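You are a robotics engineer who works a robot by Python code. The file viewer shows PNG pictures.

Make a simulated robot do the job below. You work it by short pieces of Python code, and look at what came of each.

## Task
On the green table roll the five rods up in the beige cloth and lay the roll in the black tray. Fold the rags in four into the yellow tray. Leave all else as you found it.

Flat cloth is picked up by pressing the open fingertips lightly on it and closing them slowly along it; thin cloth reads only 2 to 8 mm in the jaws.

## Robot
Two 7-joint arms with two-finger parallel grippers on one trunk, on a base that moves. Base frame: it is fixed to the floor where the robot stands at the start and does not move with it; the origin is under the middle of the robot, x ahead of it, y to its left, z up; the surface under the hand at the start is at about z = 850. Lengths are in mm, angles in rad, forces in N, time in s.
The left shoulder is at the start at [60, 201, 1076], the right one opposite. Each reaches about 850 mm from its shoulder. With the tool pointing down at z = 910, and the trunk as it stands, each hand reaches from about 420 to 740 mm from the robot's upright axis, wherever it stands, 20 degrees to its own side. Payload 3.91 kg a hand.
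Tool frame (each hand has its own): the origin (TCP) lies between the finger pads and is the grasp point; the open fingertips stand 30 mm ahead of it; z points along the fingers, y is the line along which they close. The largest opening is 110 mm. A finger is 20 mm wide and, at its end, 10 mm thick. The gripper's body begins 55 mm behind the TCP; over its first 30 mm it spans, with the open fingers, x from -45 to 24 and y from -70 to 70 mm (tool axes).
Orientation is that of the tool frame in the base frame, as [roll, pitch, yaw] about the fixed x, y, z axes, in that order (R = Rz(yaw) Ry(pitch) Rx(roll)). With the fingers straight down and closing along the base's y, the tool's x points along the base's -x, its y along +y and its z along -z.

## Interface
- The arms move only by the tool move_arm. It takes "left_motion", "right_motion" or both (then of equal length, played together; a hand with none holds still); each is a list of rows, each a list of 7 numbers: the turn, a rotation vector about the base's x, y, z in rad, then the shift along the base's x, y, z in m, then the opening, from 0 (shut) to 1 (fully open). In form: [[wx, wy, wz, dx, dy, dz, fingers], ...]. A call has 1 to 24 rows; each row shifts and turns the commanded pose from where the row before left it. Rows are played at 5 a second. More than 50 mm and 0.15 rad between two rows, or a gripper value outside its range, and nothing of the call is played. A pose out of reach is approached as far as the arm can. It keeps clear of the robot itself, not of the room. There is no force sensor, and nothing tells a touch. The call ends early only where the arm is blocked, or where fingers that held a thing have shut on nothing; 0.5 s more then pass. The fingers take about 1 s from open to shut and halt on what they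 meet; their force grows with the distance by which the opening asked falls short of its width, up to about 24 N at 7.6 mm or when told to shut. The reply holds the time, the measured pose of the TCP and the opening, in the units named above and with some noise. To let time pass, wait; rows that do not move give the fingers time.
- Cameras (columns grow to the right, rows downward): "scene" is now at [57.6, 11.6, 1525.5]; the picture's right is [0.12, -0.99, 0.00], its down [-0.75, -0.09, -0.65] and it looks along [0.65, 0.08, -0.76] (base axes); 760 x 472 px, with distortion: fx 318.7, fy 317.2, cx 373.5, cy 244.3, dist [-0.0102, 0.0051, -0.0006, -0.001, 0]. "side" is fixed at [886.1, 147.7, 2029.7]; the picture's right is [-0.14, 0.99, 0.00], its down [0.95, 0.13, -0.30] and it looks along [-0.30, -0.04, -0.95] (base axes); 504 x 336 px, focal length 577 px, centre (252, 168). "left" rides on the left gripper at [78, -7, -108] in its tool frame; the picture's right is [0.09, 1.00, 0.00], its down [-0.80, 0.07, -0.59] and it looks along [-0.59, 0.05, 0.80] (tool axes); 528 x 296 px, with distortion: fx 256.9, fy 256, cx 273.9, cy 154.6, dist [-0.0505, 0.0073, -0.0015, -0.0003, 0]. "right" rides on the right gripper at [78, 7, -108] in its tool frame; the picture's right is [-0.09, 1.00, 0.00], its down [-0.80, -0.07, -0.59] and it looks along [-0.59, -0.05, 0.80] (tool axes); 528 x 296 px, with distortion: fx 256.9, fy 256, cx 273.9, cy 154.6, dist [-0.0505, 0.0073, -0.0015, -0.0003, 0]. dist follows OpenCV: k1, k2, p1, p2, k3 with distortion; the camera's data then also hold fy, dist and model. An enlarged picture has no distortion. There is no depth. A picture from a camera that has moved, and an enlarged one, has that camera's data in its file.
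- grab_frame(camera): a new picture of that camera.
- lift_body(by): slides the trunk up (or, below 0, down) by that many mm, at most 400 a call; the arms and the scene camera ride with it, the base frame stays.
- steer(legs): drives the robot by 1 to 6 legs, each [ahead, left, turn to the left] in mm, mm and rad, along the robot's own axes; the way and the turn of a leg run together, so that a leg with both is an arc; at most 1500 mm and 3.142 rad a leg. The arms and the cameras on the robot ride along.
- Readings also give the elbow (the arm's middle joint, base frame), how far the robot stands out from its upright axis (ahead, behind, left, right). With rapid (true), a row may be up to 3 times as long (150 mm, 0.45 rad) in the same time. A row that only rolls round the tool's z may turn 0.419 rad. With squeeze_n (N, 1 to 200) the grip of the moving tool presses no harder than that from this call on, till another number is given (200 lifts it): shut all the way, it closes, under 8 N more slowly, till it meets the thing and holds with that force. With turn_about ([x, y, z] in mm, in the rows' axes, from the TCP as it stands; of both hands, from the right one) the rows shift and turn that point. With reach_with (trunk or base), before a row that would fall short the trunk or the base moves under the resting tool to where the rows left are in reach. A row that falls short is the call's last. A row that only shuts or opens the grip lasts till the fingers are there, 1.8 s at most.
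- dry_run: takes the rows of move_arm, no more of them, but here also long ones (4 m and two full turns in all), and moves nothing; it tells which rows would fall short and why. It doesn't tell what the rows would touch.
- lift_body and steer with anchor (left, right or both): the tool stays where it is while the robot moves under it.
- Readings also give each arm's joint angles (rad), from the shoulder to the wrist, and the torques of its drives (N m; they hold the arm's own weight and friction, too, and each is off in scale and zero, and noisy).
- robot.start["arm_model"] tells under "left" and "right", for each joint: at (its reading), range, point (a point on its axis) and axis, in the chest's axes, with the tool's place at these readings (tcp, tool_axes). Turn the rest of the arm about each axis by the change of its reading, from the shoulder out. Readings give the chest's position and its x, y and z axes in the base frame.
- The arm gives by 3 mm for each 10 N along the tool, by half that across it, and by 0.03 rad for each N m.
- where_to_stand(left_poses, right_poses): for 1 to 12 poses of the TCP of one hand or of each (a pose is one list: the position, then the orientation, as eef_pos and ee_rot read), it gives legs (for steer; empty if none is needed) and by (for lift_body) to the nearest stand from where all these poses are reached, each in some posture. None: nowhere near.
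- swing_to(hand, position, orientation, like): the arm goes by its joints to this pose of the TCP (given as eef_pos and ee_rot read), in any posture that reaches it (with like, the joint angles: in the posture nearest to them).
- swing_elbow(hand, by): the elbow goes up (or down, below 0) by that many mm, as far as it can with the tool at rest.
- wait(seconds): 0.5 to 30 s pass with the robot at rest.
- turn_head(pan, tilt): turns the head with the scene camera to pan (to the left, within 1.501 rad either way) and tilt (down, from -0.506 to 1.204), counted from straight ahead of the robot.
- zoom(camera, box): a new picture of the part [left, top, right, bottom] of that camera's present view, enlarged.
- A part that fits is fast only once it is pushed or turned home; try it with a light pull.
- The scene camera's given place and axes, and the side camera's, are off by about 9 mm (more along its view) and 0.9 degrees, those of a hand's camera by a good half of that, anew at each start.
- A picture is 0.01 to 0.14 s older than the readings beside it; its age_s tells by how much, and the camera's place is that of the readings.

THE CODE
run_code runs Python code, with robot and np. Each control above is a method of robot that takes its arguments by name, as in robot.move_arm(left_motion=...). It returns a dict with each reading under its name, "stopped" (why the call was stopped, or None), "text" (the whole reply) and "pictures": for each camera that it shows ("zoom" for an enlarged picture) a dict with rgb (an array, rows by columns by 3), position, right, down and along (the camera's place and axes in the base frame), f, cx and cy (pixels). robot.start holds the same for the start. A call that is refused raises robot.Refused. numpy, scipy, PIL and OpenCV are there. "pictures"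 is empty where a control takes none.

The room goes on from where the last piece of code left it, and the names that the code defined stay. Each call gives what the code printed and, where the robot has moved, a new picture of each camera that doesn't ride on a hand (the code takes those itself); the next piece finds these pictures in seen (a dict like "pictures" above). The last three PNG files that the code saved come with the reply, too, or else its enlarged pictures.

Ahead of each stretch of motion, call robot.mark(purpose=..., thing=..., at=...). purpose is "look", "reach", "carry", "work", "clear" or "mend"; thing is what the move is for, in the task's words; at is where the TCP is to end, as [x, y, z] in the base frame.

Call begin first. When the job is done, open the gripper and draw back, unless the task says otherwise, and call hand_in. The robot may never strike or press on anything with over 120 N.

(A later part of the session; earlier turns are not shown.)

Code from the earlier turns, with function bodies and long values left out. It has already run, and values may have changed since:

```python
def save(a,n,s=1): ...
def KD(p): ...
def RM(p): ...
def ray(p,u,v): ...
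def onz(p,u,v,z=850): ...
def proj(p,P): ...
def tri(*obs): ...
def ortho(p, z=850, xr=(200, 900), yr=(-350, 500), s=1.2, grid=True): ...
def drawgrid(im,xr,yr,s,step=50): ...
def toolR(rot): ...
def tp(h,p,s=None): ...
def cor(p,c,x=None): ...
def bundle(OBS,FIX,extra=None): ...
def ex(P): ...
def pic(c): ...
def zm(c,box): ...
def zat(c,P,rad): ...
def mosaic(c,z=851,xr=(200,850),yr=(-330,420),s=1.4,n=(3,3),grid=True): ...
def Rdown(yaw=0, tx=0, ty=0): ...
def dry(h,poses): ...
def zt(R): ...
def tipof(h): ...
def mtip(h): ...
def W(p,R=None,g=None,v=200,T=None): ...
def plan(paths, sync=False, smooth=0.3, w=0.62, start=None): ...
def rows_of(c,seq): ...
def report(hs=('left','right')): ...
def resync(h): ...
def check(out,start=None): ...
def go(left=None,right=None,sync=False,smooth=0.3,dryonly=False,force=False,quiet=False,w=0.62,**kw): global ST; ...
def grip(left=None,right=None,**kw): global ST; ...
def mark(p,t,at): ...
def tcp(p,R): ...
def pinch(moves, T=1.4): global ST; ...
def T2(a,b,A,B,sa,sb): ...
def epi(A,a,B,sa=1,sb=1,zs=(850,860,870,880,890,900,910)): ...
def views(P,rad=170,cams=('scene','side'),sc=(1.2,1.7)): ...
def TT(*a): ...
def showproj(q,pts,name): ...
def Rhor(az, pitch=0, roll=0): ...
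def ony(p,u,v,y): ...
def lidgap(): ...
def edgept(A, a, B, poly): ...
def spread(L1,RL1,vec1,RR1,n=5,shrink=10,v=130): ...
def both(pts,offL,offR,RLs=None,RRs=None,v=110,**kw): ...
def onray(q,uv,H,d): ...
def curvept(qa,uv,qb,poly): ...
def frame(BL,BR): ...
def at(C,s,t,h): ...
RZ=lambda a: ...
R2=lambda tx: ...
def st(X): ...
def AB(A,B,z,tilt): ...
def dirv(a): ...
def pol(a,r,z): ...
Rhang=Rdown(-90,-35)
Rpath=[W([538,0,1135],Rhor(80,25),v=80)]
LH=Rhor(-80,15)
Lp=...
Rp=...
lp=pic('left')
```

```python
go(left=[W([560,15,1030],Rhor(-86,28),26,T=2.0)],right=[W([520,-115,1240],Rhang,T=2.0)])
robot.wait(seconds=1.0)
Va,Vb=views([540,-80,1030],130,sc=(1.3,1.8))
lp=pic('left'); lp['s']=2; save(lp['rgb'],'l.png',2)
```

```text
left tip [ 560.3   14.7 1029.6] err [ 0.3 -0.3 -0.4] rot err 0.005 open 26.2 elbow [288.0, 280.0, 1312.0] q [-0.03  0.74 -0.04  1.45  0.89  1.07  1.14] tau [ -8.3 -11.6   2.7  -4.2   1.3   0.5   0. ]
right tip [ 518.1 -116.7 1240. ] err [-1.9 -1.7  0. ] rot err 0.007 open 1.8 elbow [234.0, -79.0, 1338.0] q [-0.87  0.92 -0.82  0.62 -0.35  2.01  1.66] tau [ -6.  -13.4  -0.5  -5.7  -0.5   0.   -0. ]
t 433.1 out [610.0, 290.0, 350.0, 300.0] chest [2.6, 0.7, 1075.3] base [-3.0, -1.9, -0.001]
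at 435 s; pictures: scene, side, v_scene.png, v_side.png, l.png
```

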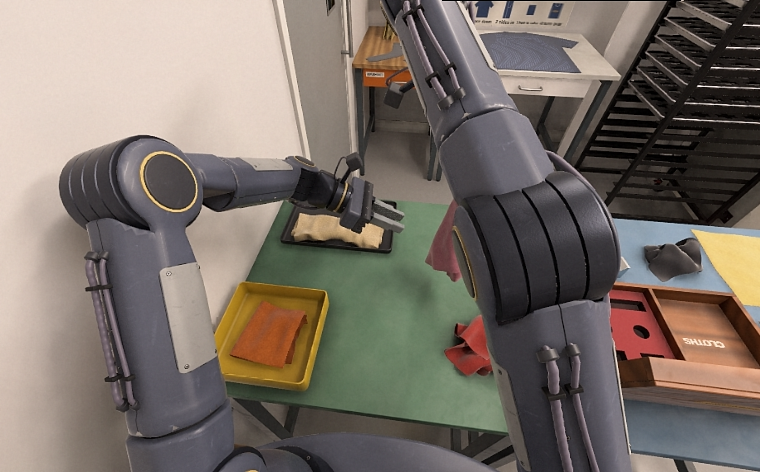

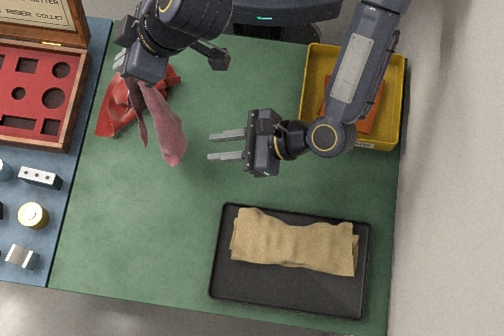

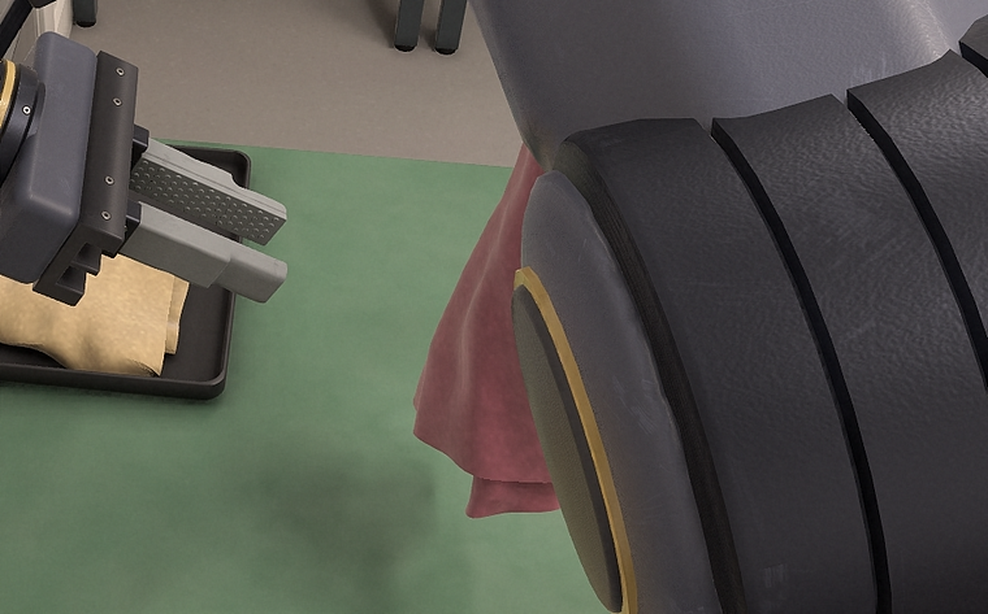

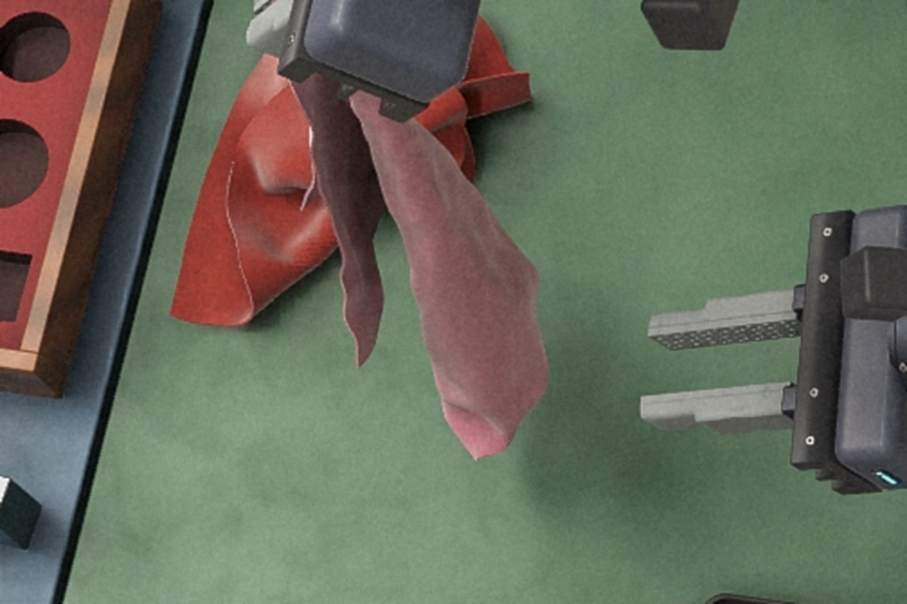

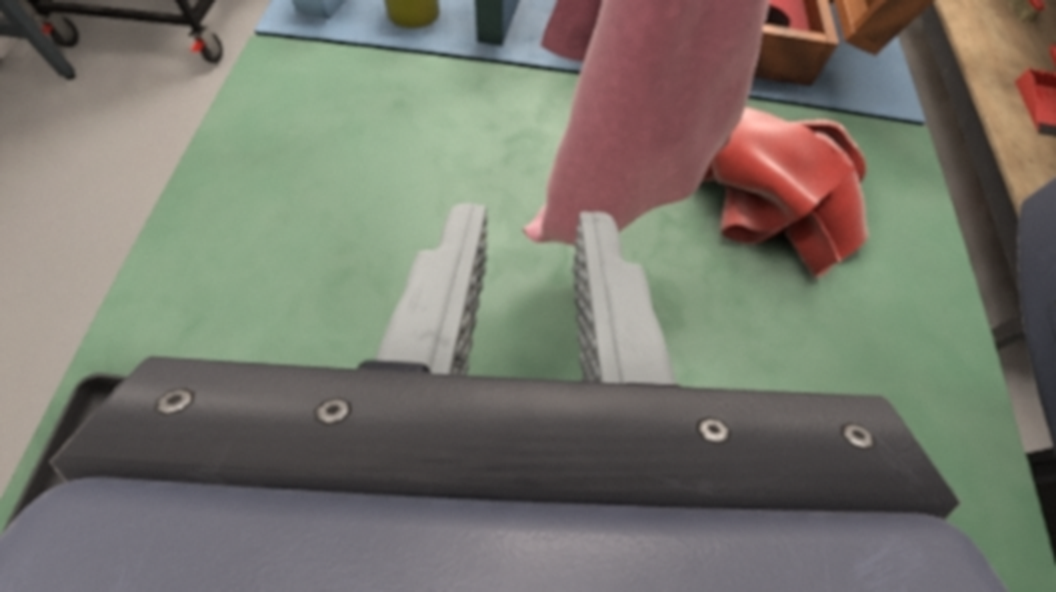

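```python
H=mtip('right')
for a,b in [((524,231),(477,459)),((543,42),(360,367))]:
    X=TT((lp,a),(Vb,b));print('   dist',np.linalg.norm(X-H))
Va,Vb=views([555,-55,1010],70,sc=(1.1,1.7))
lz=zm('left',[230,0,400,135]);lz['s']=2.4;save(lz['rgb'],'l.png',2.4)
```

```text
[570.5 -84.2 885.2] [0.4 0.4]
   dist 360.152488977586
[ 567.7 -123.1  993.6] [2.9 2.9]
   dist 251.48279781630322
at 435 s; pictures: v_scene.png, v_side.png, l.png
```

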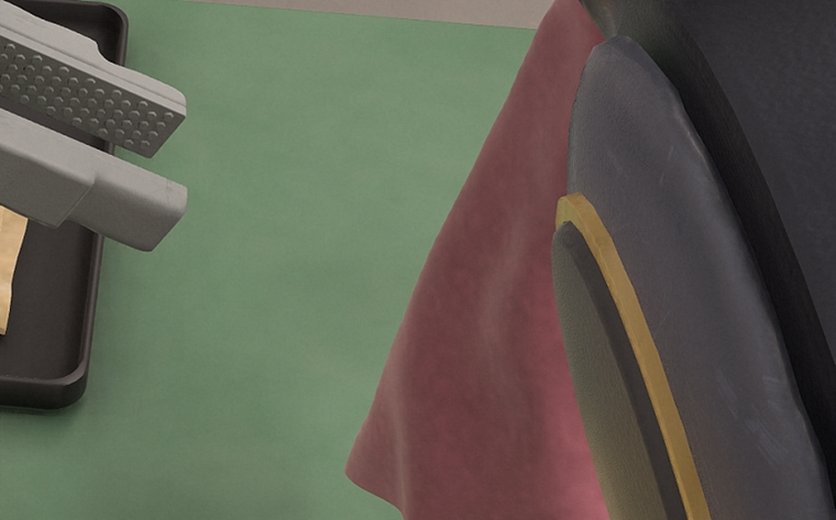

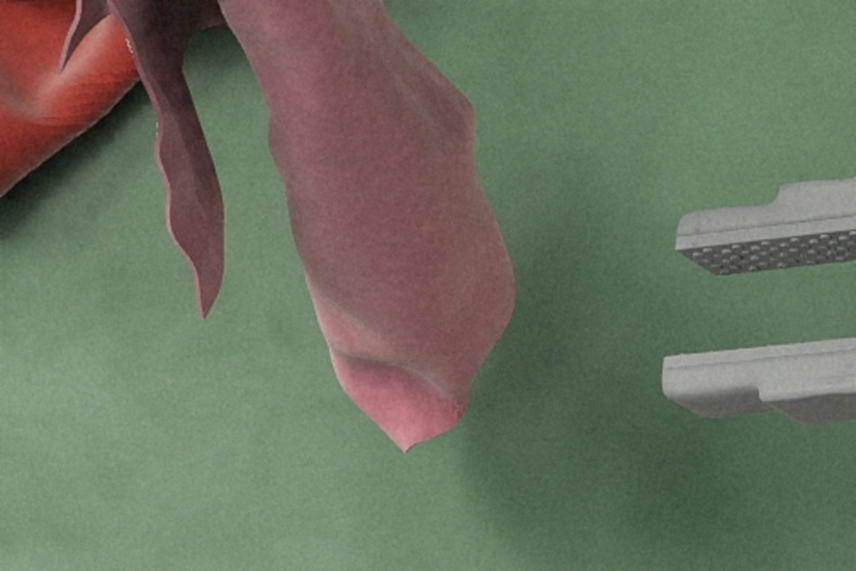

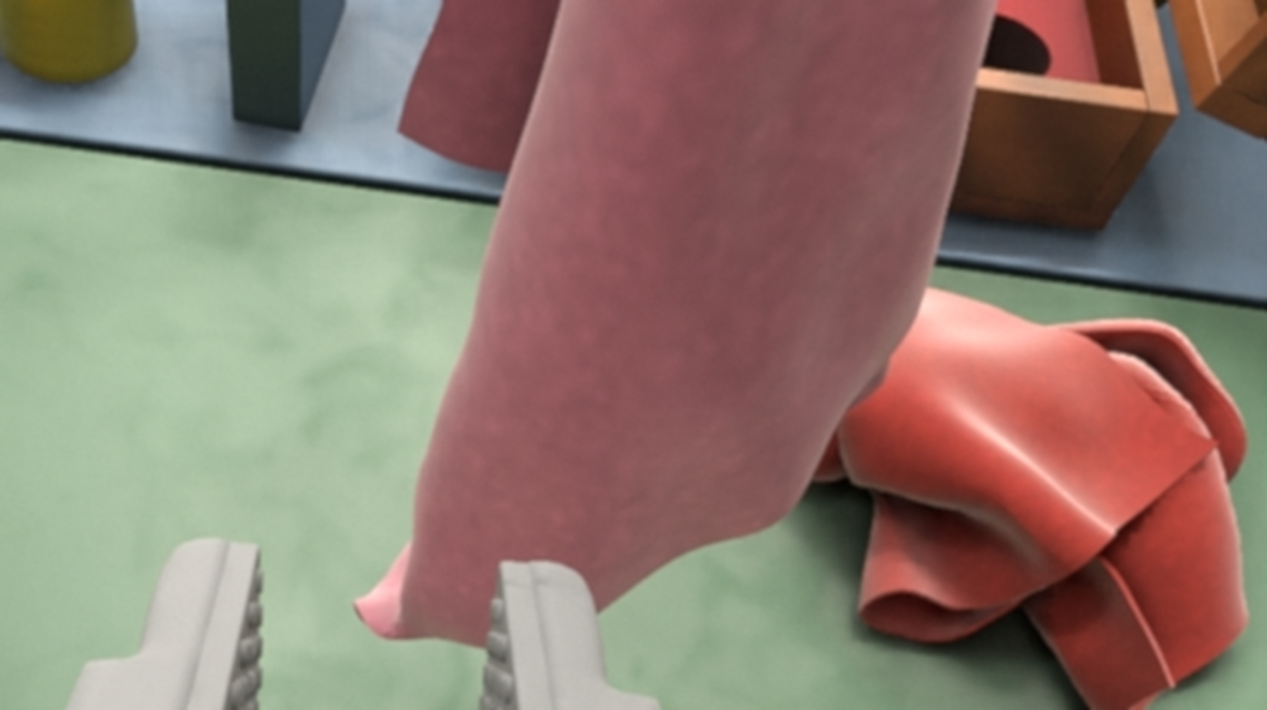

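```python
LH=Rhor(-86,12)
mark('reach','pink rag (second corner)',tcp([527,-88,1003],LH))
go(right=[W([520,-115,1245],RZ(88)*Rhang,T=3.6)],left=[W([540,-5,1012],LH,26,T=3.6)])
robot.wait(seconds=1.0)
Va,Vb=views([520,-70,1020],110,sc=(1.2,1.7))
lp=zm('left',[160,0,400,135]);lp['s']=2;save(lp['rgb'],'l.png',2)
```

```text
left tip [ 539.6   -5.9 1011.6] err [-0.4 -0.9 -0.4] rot err 0.005 open 26.2 elbow [310.0, 309.0, 1276.0] q [0.13 0.84 0.11 1.56 1.12 1.09 0.83] tau [ -8.2 -12.3   3.   -2.9   1.1   0.9   0. ]
right tip [ 518.6 -118.  1245.4] err [-1.4 -3.   0.4] rot err 0.009 open 1.8 elbow [100.0, -250.0, 1407.0] q [-1.03  0.24 -0.58  1.43 -0.49  1.12  0.54] tau [-5.  -4.7  2.1 -6.6 -0.4 -0.7 -0. ]
t 439.2 out [590.0, 290.0, 380.0, 320.0] chest [2.1, 0.3, 1075.1] base [-3.0, -1.9, -0.001]
at 441 s; pictures: scene, side, v_scene.png, v_side.png, l.png
```

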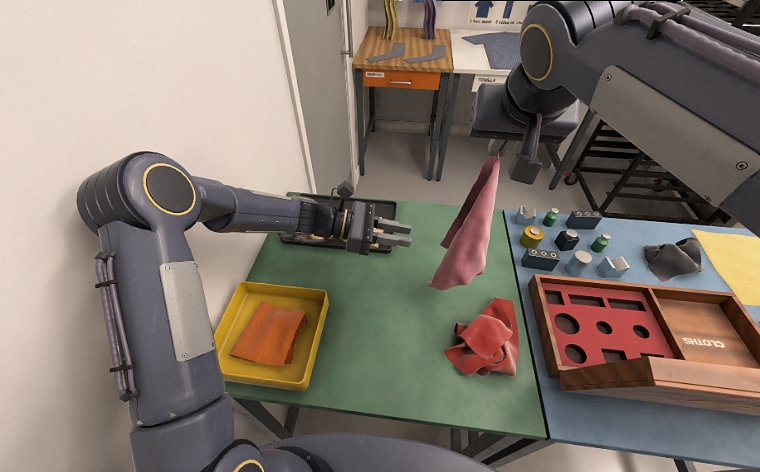

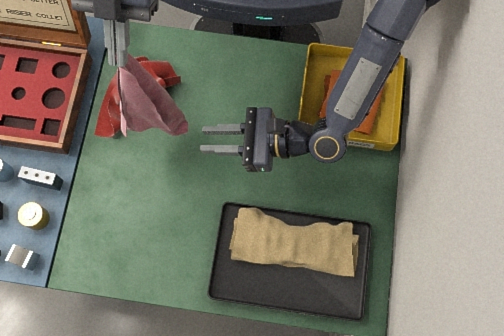

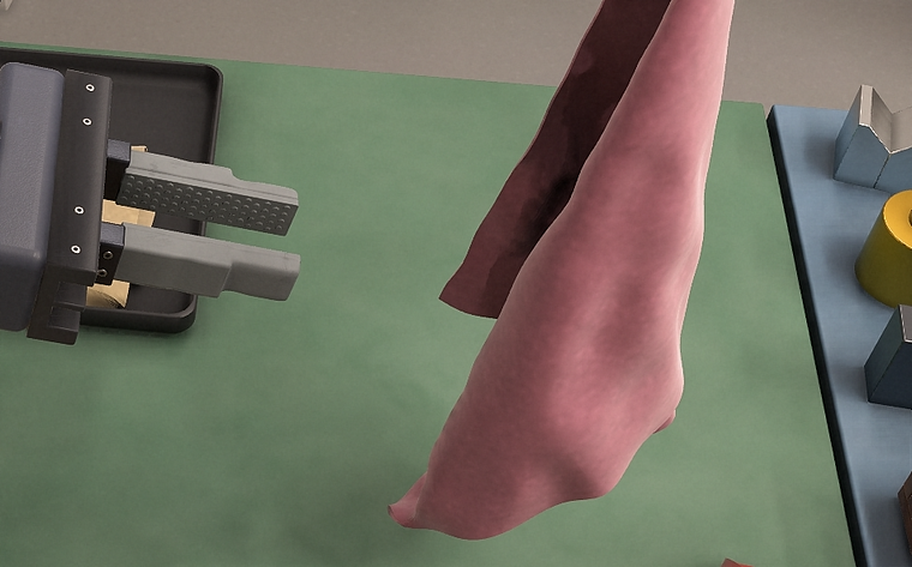

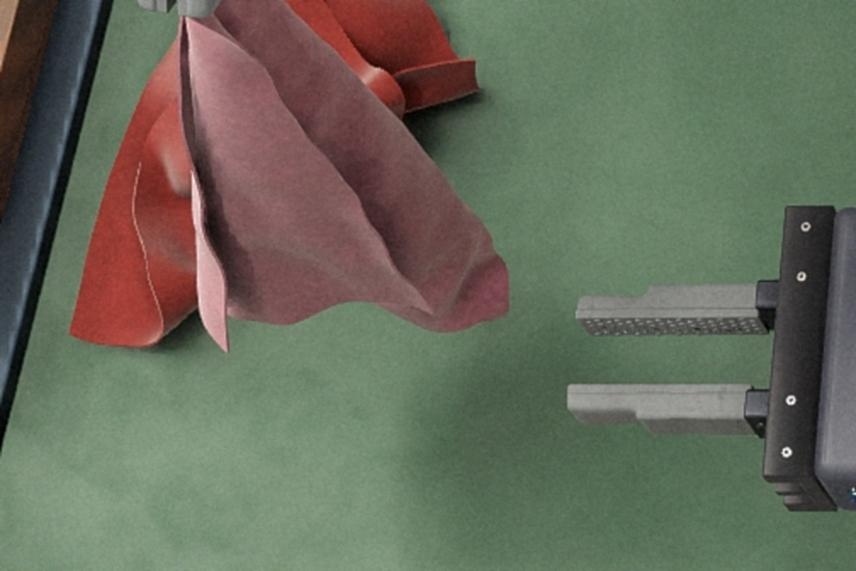

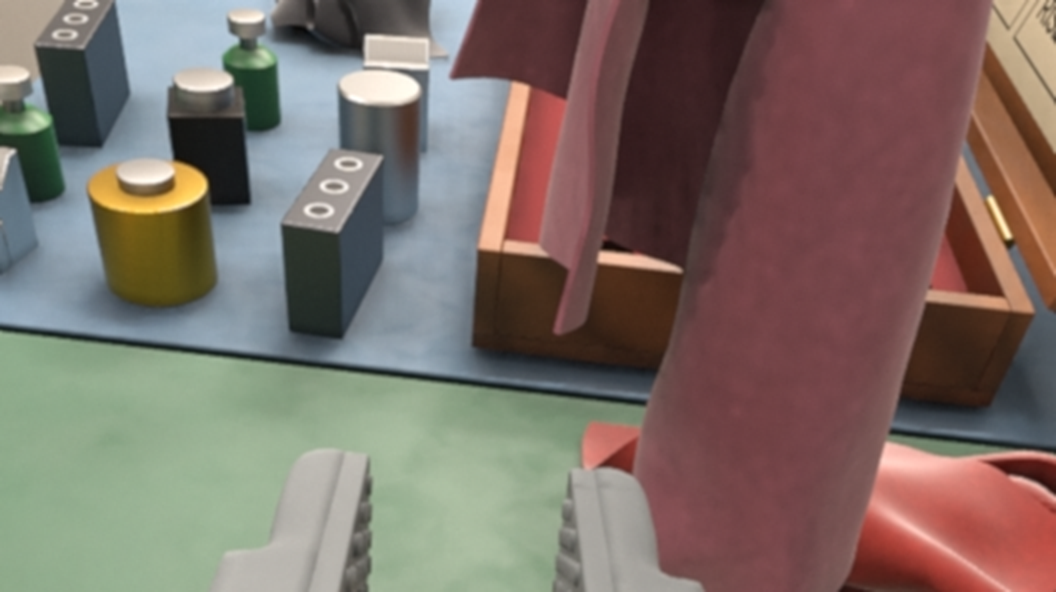

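```python
Va,Vb=views([520,-70,1020],110,sc=(1.2,1.7));lp=zm('left',[160,0,400,135]);lp['s']=2
c=TT((lp,(558,334)),(Va,(440,299)))
e=curvept(lp,(582,180),Va,[(440,299),(466,258),(490,205),(528,152),(545,110)])
b=curvept(lp,(542,245),Va,[(440,299),(470,313),(497,318),(540,330)])
save(lp['rgb'],'l.png',2)
```

```text
[ 527.9  -67.4 1003.8] [2. 2.]
(582, 180) [ 528.6  -74.  1030.9] 0.1 [469. 251.]
(542, 245) [ 530.1 -111.6  994.2] 13.0 [540. 330.]
at 441 s; pictures: v_scene.png, v_side.png, l.png
```

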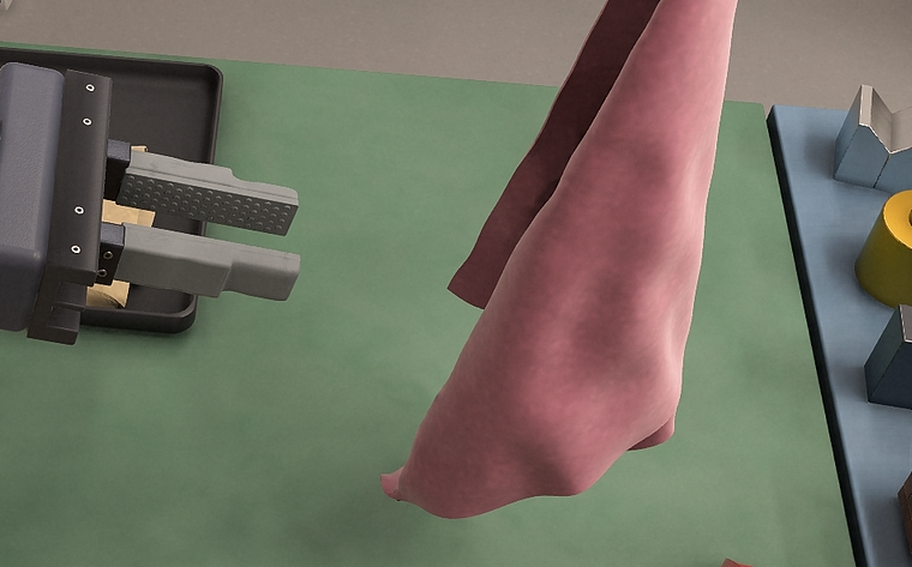

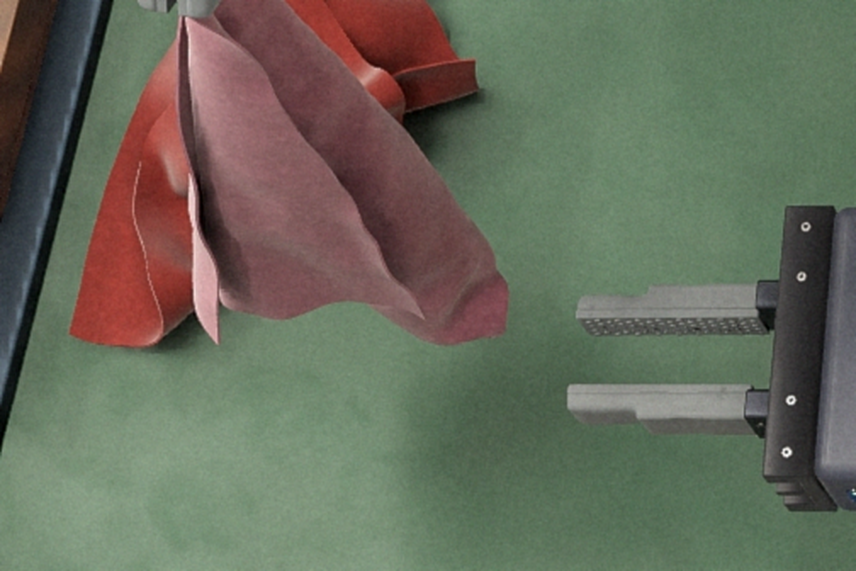

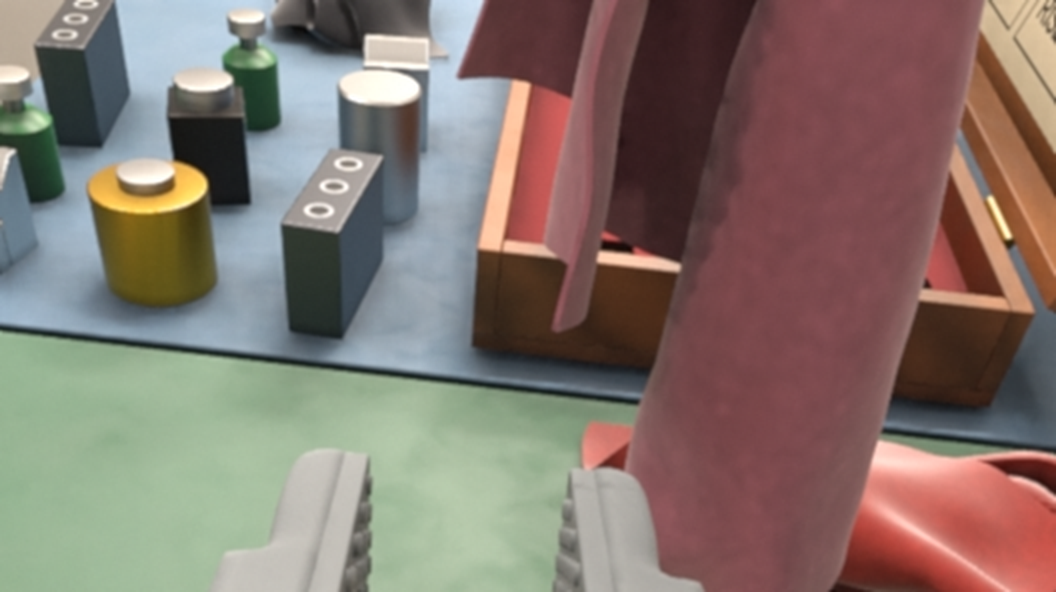

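```python
go(left=[W([528,-52,1015],LH,24,v=90),W([530,-89,1008.5],LH,24,v=50)])
lz=zat('left',mtip('left'),50); save(lz['rgb'],'l.png',1.6)
q=zat('scene',[528,-75,1010],70);save(q['rgb'],'s.png',1.2)
```

```text
left tip [ 529.6  -90.3 1008.2] err [-0.4 -1.3 -0.3] rot err 0.004 open 23.2 elbow [326.0, 276.0, 1270.0] q [0.01 0.91 0.19 1.59 1.22 0.91 0.78] tau [ -8.6 -12.1   3.4  -3.    1.    0.8  -0. ]
t 443.1 out [580.0, 290.0, 350.0, 320.0] chest [2.2, 0.0, 1075.1] base [-3.0, -1.9, -0.001]
at 443 s; pictures: scene, side, l.png, s.png
```

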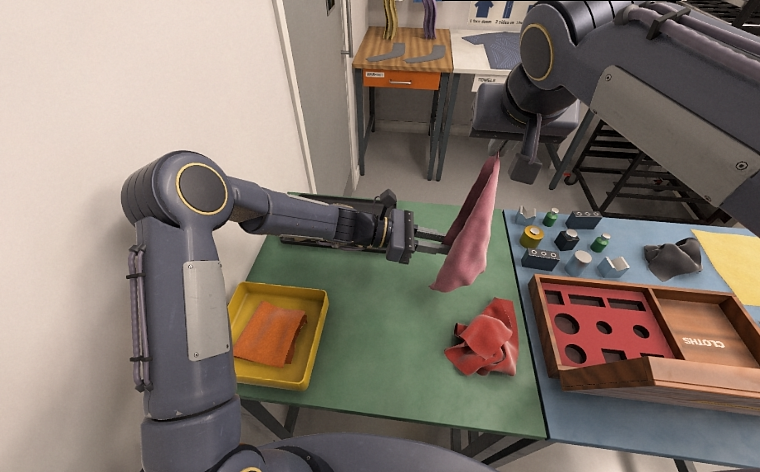

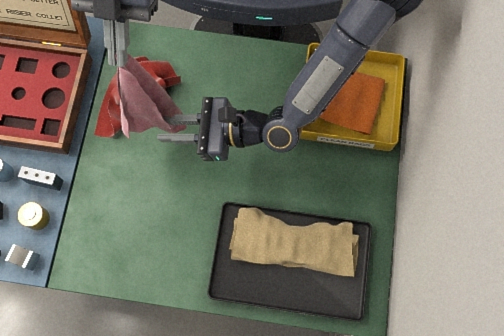

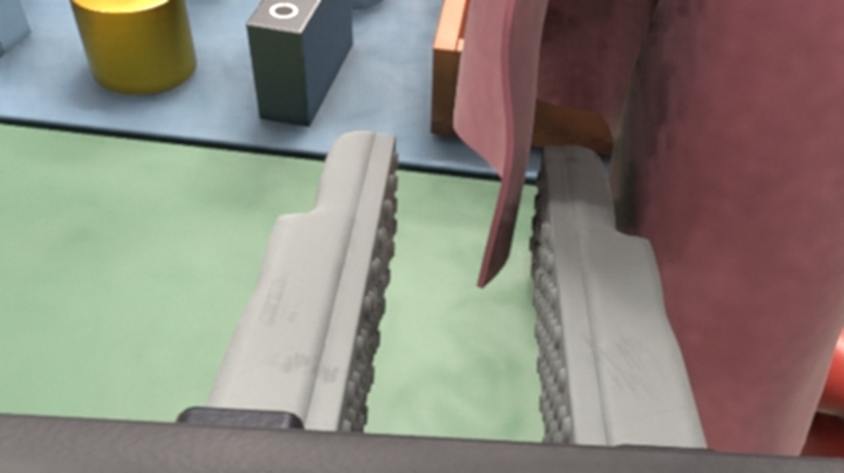

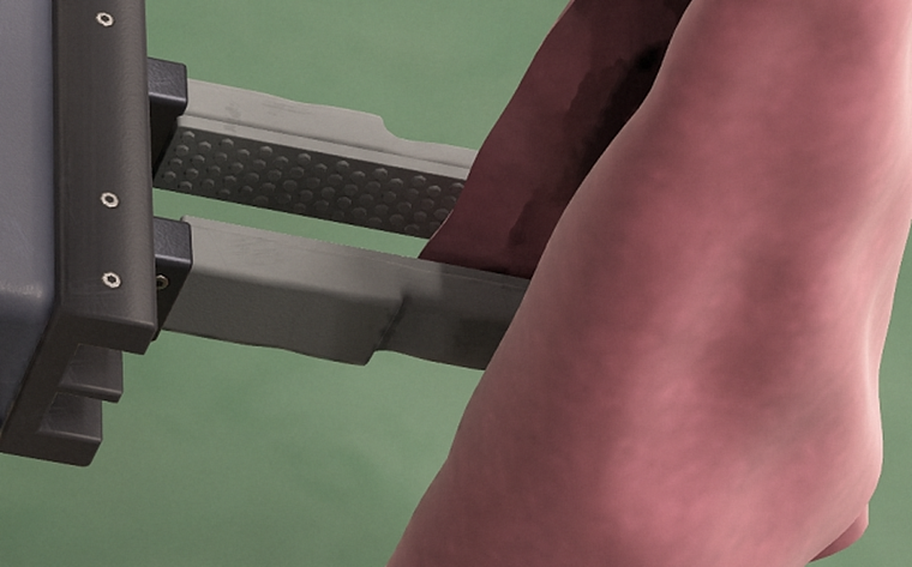

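```python
pinch({'left':[-3,0,0]},T=1.0)
print(np.linalg.norm(mtip('left')-mtip('right')))
RLf=Rdown(90,-15);RRf0=Rdown(-90,3)
mark('work','pink rag (spread it)',tcp([570,108,1140],RLf))
Lp,Rp=spread([570,108,1140],RLf,[0,-234,0],RRf0)
go(left=Lp,right=Rp,sync=True)
lidgap()
robot.wait(seconds=0.6)
Va,Vb=views([565,-10,1020],200,sc=(1.3,1.7))
lp=pic('left');lp['s']=2;rp=pic('right');rp['s']=2
save(np.vstack([lp['rgb'],rp['rgb']]),'lr.png',2)
```

```text
open 1.8 1.8 None
239.32868845994403
left tip [ 570.1  106.9 1139.6] err [ 0.1 -1.1 -0.4] rot err 0.004 open 1.8 elbow [258.0, 206.0, 1349.0] q [-0.43  0.7  -0.37  0.89  0.15  1.6   1.7 ] tau [ -6.4 -11.4   0.3  -5.4   0.    0.1  -0. ]
right tip [ 568.7 -128.  1140.3] err [-1.3 -2.   0.3] rot err 0.002 open 1.8 elbow [255.0, -160.0, 1348.0] q [-0.6   0.77 -0.69  0.86  0.17  1.66  1.64] tau [ -5.8 -13.1  -0.2  -6.4  -0.3  -0.1  -0. ]
t 449.1 out [630.0, 290.0, 290.0, 300.0] chest [2.7, 0.1, 1075.1] base [-3.0, -1.9, -0.001]
lid gap 107
at 451 s; pictures: scene, side, v_scene.png, v_side.png, lr.png
```

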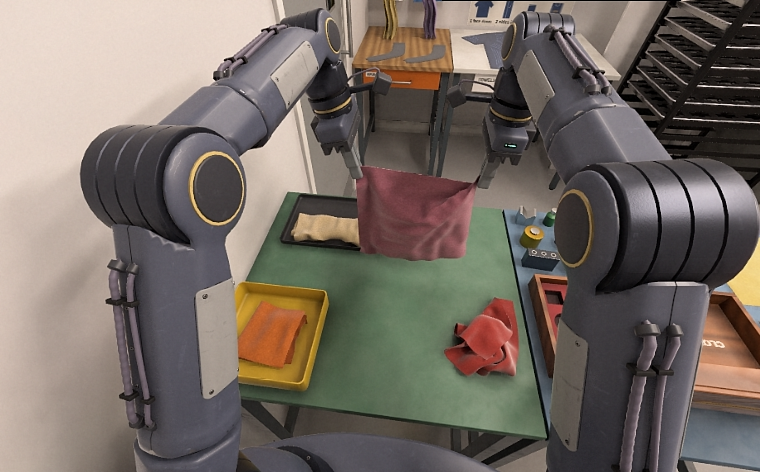

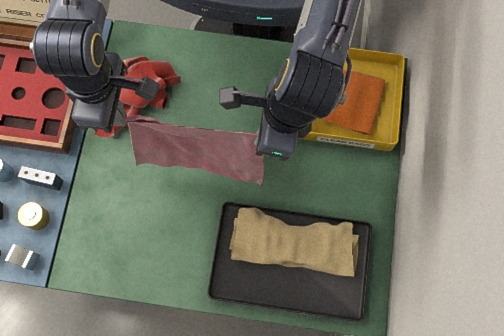

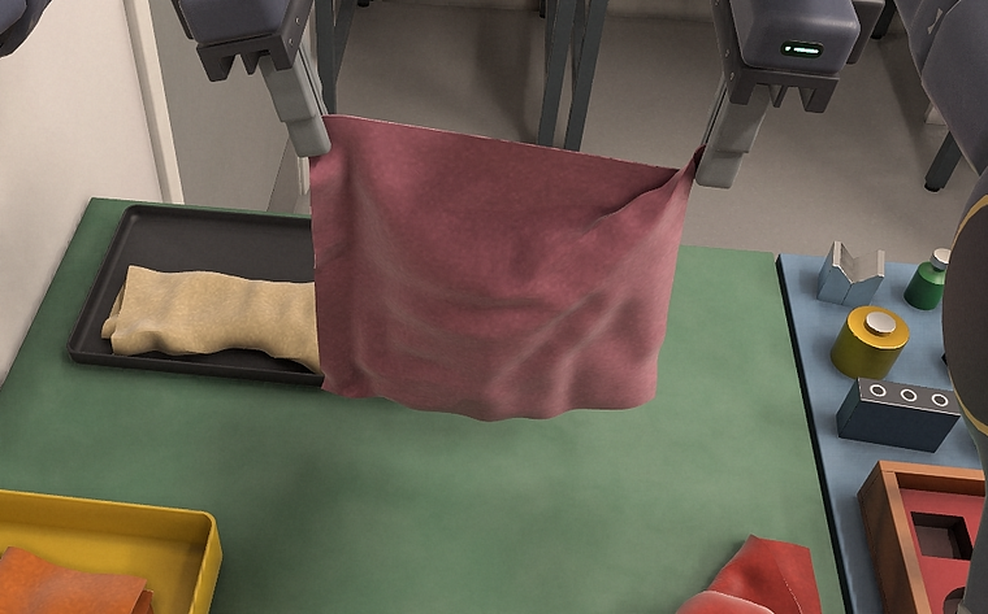

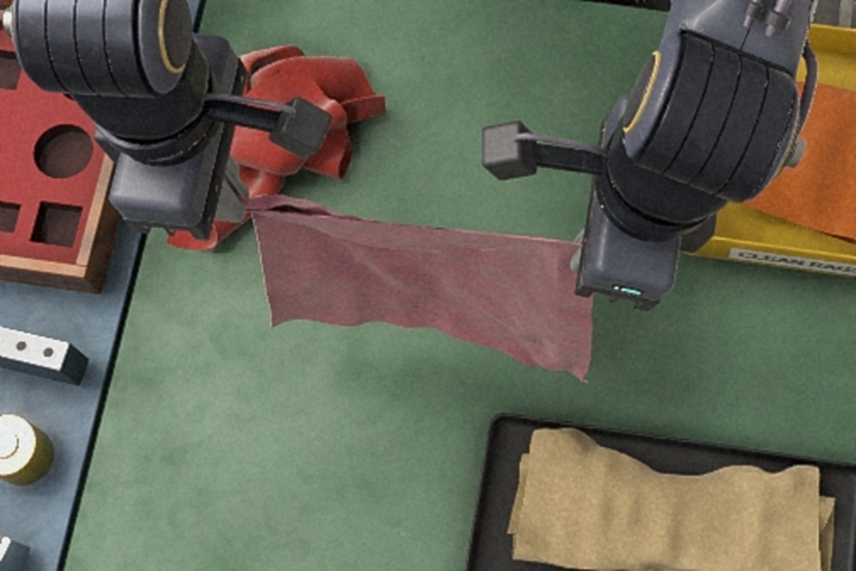

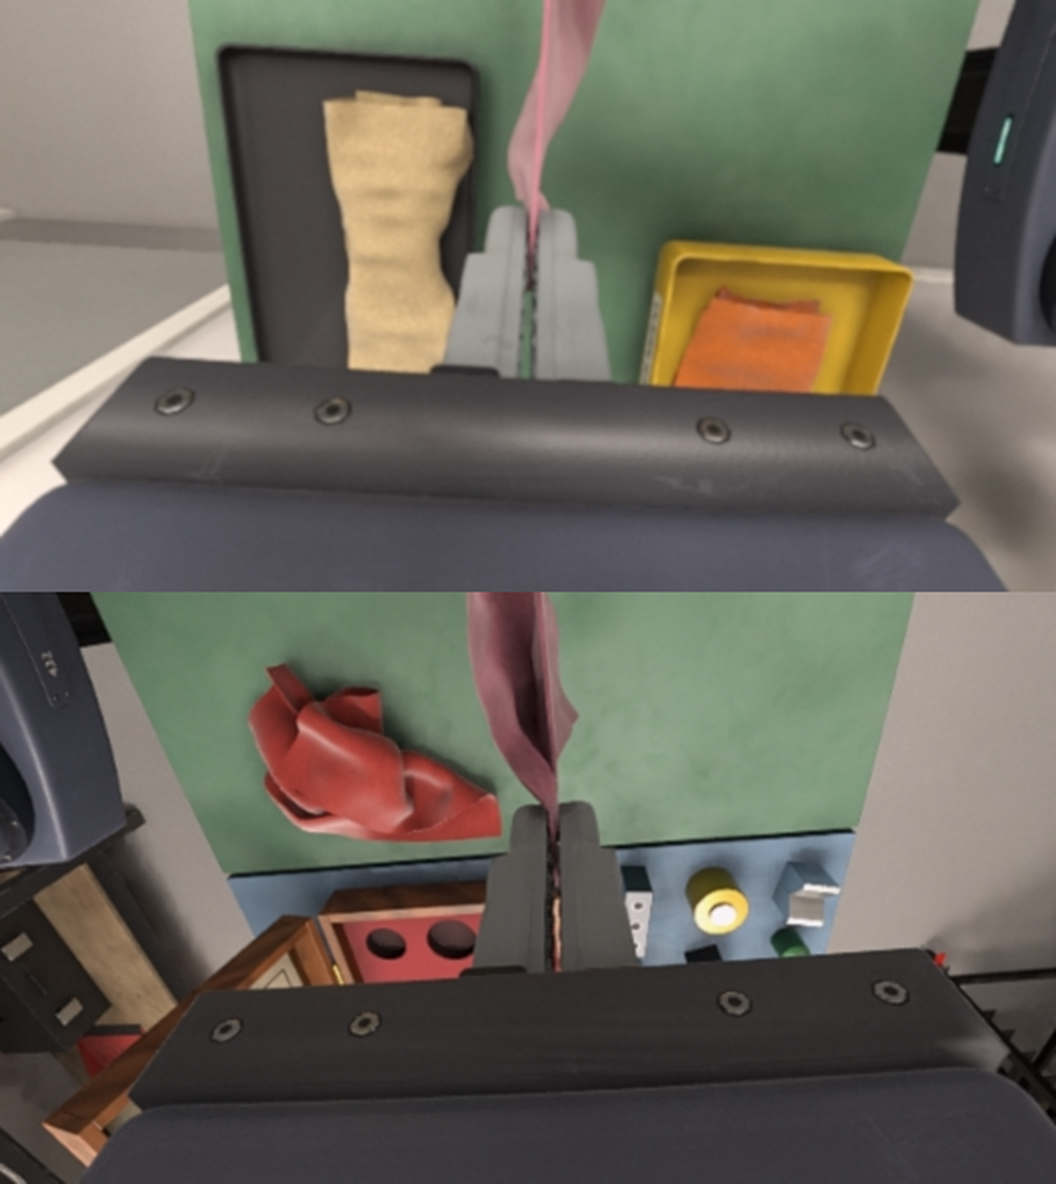

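```python
BL=TT((Va,(321,388)),(Vb,(586,381)));BR=TT((Va,(655,400)),(Vb,(272,326)))
Lh=1140-(BL[2]+BR[2])/2;print(Lh)
z0=850+Lh
RRf0=Rdown(-90,-6)
mark('work','pink rag (lay it out)',tcp([445,112,962],RLf))
both([(604,z0+24),(594,z0+6),(556,z0-20),(470,z0-105),(443,962)],[0,112,0],[0,-122,0],RLf,RRf0)
Va,Vb=views([520,0,880],190,sc=(1.3,1.7))
lp=pic('left');lp['s']=2;rp=pic('right');rp['s']=2
save(np.vstack([lp['rgb'],rp['rgb']]),'lr.png',2)
```

```text
[584.6 114.  892.5] [3. 3.]
[ 585.  -142.3  916.1] [1.1 1.1]
235.71004346158702
left tip [442.8 110.7 961.8] err [-0.2 -1.3 -0.2] rot err 0.004 open 1.8 elbow [202.0, 234.0, 1381.0] q [-0.48  0.49 -0.39  1.82  0.12  0.87  1.62] tau [-4.8 -7.5  0.6 -4.3 -0.1  0.1  0. ]
right tip [ 440.7 -124.   962.1] err [-2.3 -2.   0.1] rot err 0.006 open 1.8 elbow [187.0, -129.0, 1381.0] q [-0.94  0.69 -0.82  1.78  0.04  0.95  1.76] tau [-4.9 -9.  -0.8 -4.8 -0.3  0.   0.1]
t 453.7 out [500.0, 290.0, 300.0, 300.0] chest [1.9, 0.4, 1075.9] base [-3.0, -1.9, -0.001]
at 454 s; pictures: scene, side, v_scene.png, v_side.png, lr.png
```

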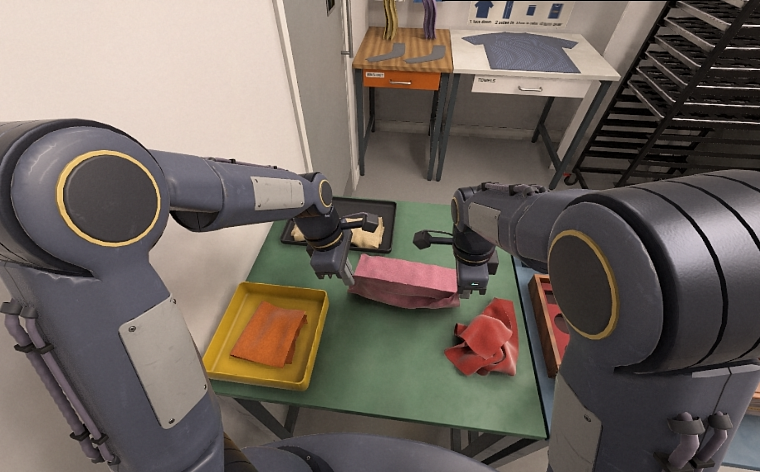

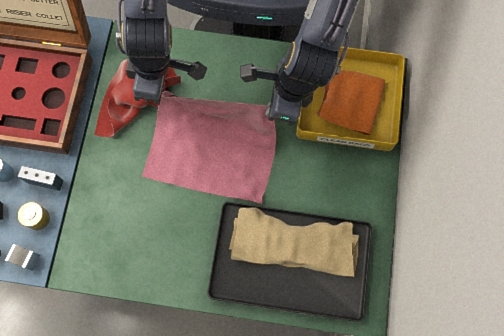

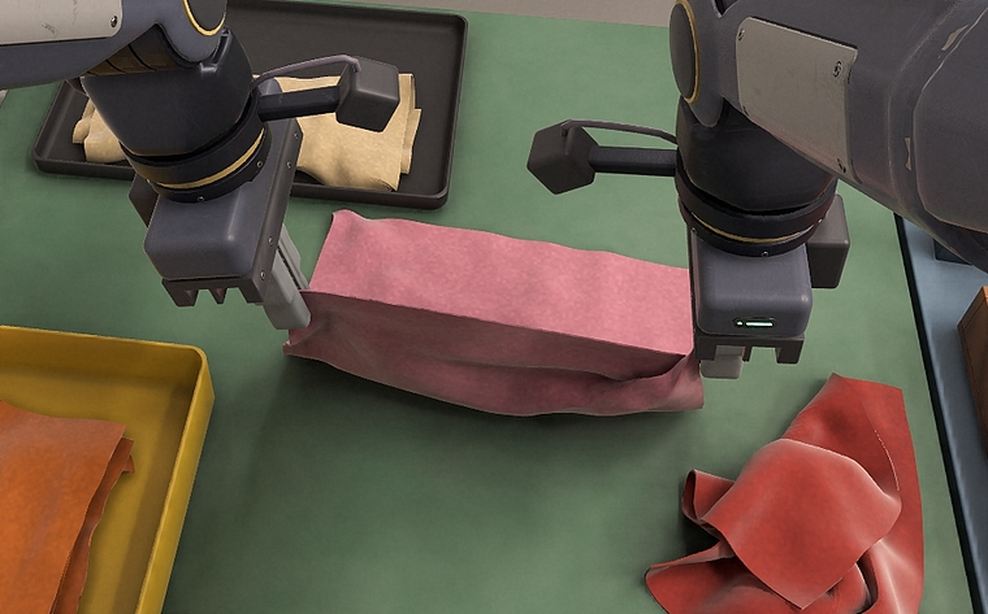

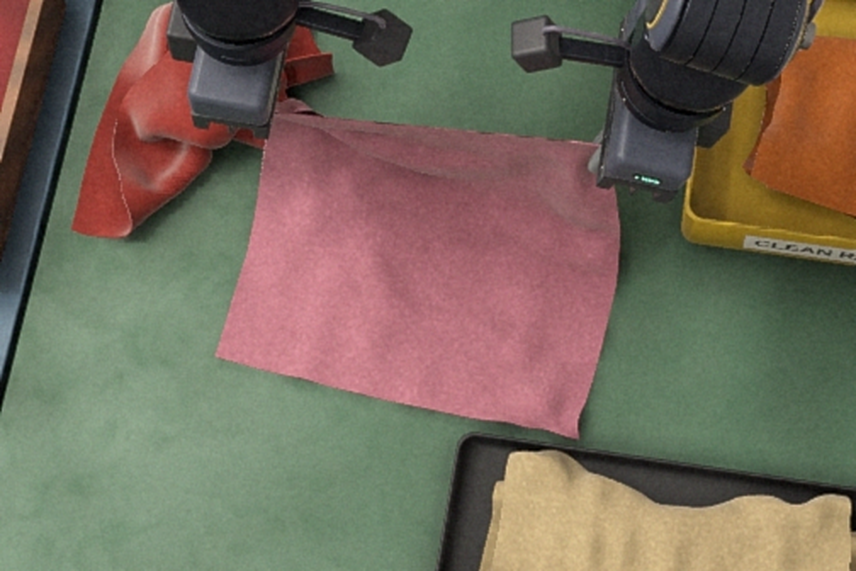

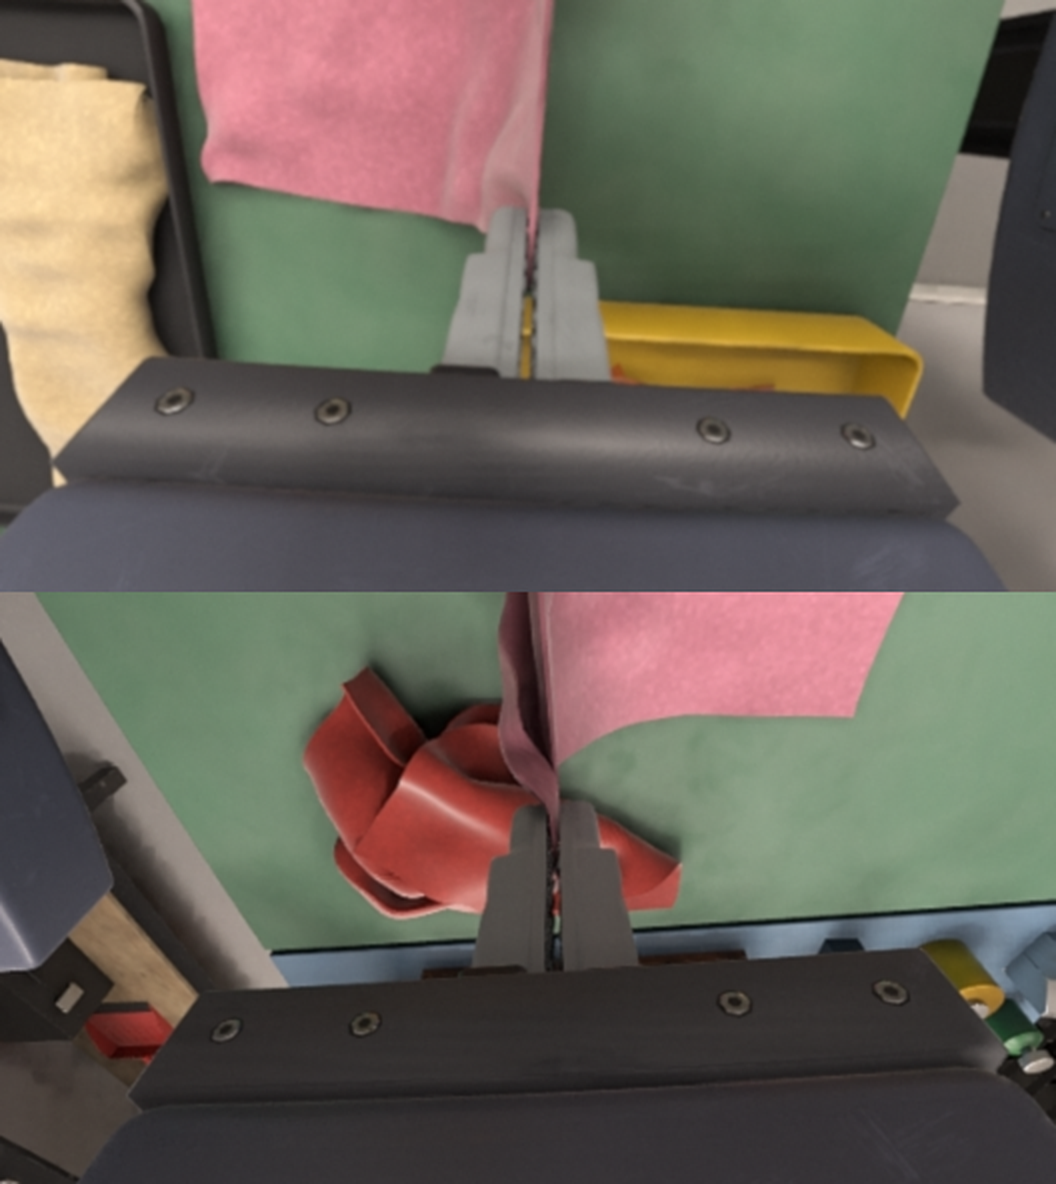

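```python
BL=TT((Va,(333,213)),(Vb,(578,438)),(lp,(212,183)));BR=TT((Vb,(215,356)),(rp,(854,125)))
n_,t_,ang=frame(BL,BR);Wd=np.linalg.norm((BL-BR)[:2]);print(ang,Wd)
e=(Wd-235)/2
mark('work','pink rag (first fold)',tcp(at(BL,-17,-e,14),RLf))
oL=np.array([0.3,1.2,0]);oR=np.array([1.5,2.1,0])
S=[(-112,104,4),(-62,74,10),(-30,38,15)]
go(left=[W(at(BL,s,-e,h)+oL,RZ(ang)*Rdown(90,-15,ty),v=100) for s,h,ty in S],right=[W(at(BR,s,e,h)+oR,RZ(ang)*Rdown(-90,-6,ty),v=100) for s,h,ty in S],sync=True)
Va,Vb=views([520,0,880],190,sc=(1.3,1.7))
lp=pic('left');lp['s']=2;rp=pic('right');rp['s']=2
save(np.vstack([lp['rgb'],rp['rgb']]),'lr.png',2)
```

```text
[604.8 120.1 853.2] [1.  1.5 2.3]
[ 586.4 -142.3  854.7] [0.3 0.3]
-3.9995708163828123 263.05839088383914
left tip [573.8 108.8 887. ] err [-0.4 -0.6 -1. ] rot err 0.005 open 1.8 elbow [354.0, 193.0, 1243.0] q [-0.22  1.1  -0.31  0.96  0.18  1.39  1.49] tau [ -8.7 -14.6   0.2  -4.3  -0.    0.3   0. ]
right tip [ 556.5 -125.9  887.6] err [-2.4 -1.8 -0.4] rot err 0.005 open 1.8 elbow [335.0, -114.0, 1251.0] q [-0.48  1.16 -0.66  1.03  0.2   1.39  1.7 ] tau [ -7.  -17.5  -1.   -4.9  -0.4   0.3   0. ]
t 456.3 out [680.0, 290.0, 290.0, 300.0] chest [3.2, 0.2, 1075.9] base [-3.0, -1.9, -0.001]
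at 456 s; pictures: scene, side, v_scene.png, v_side.png, lr.png
```

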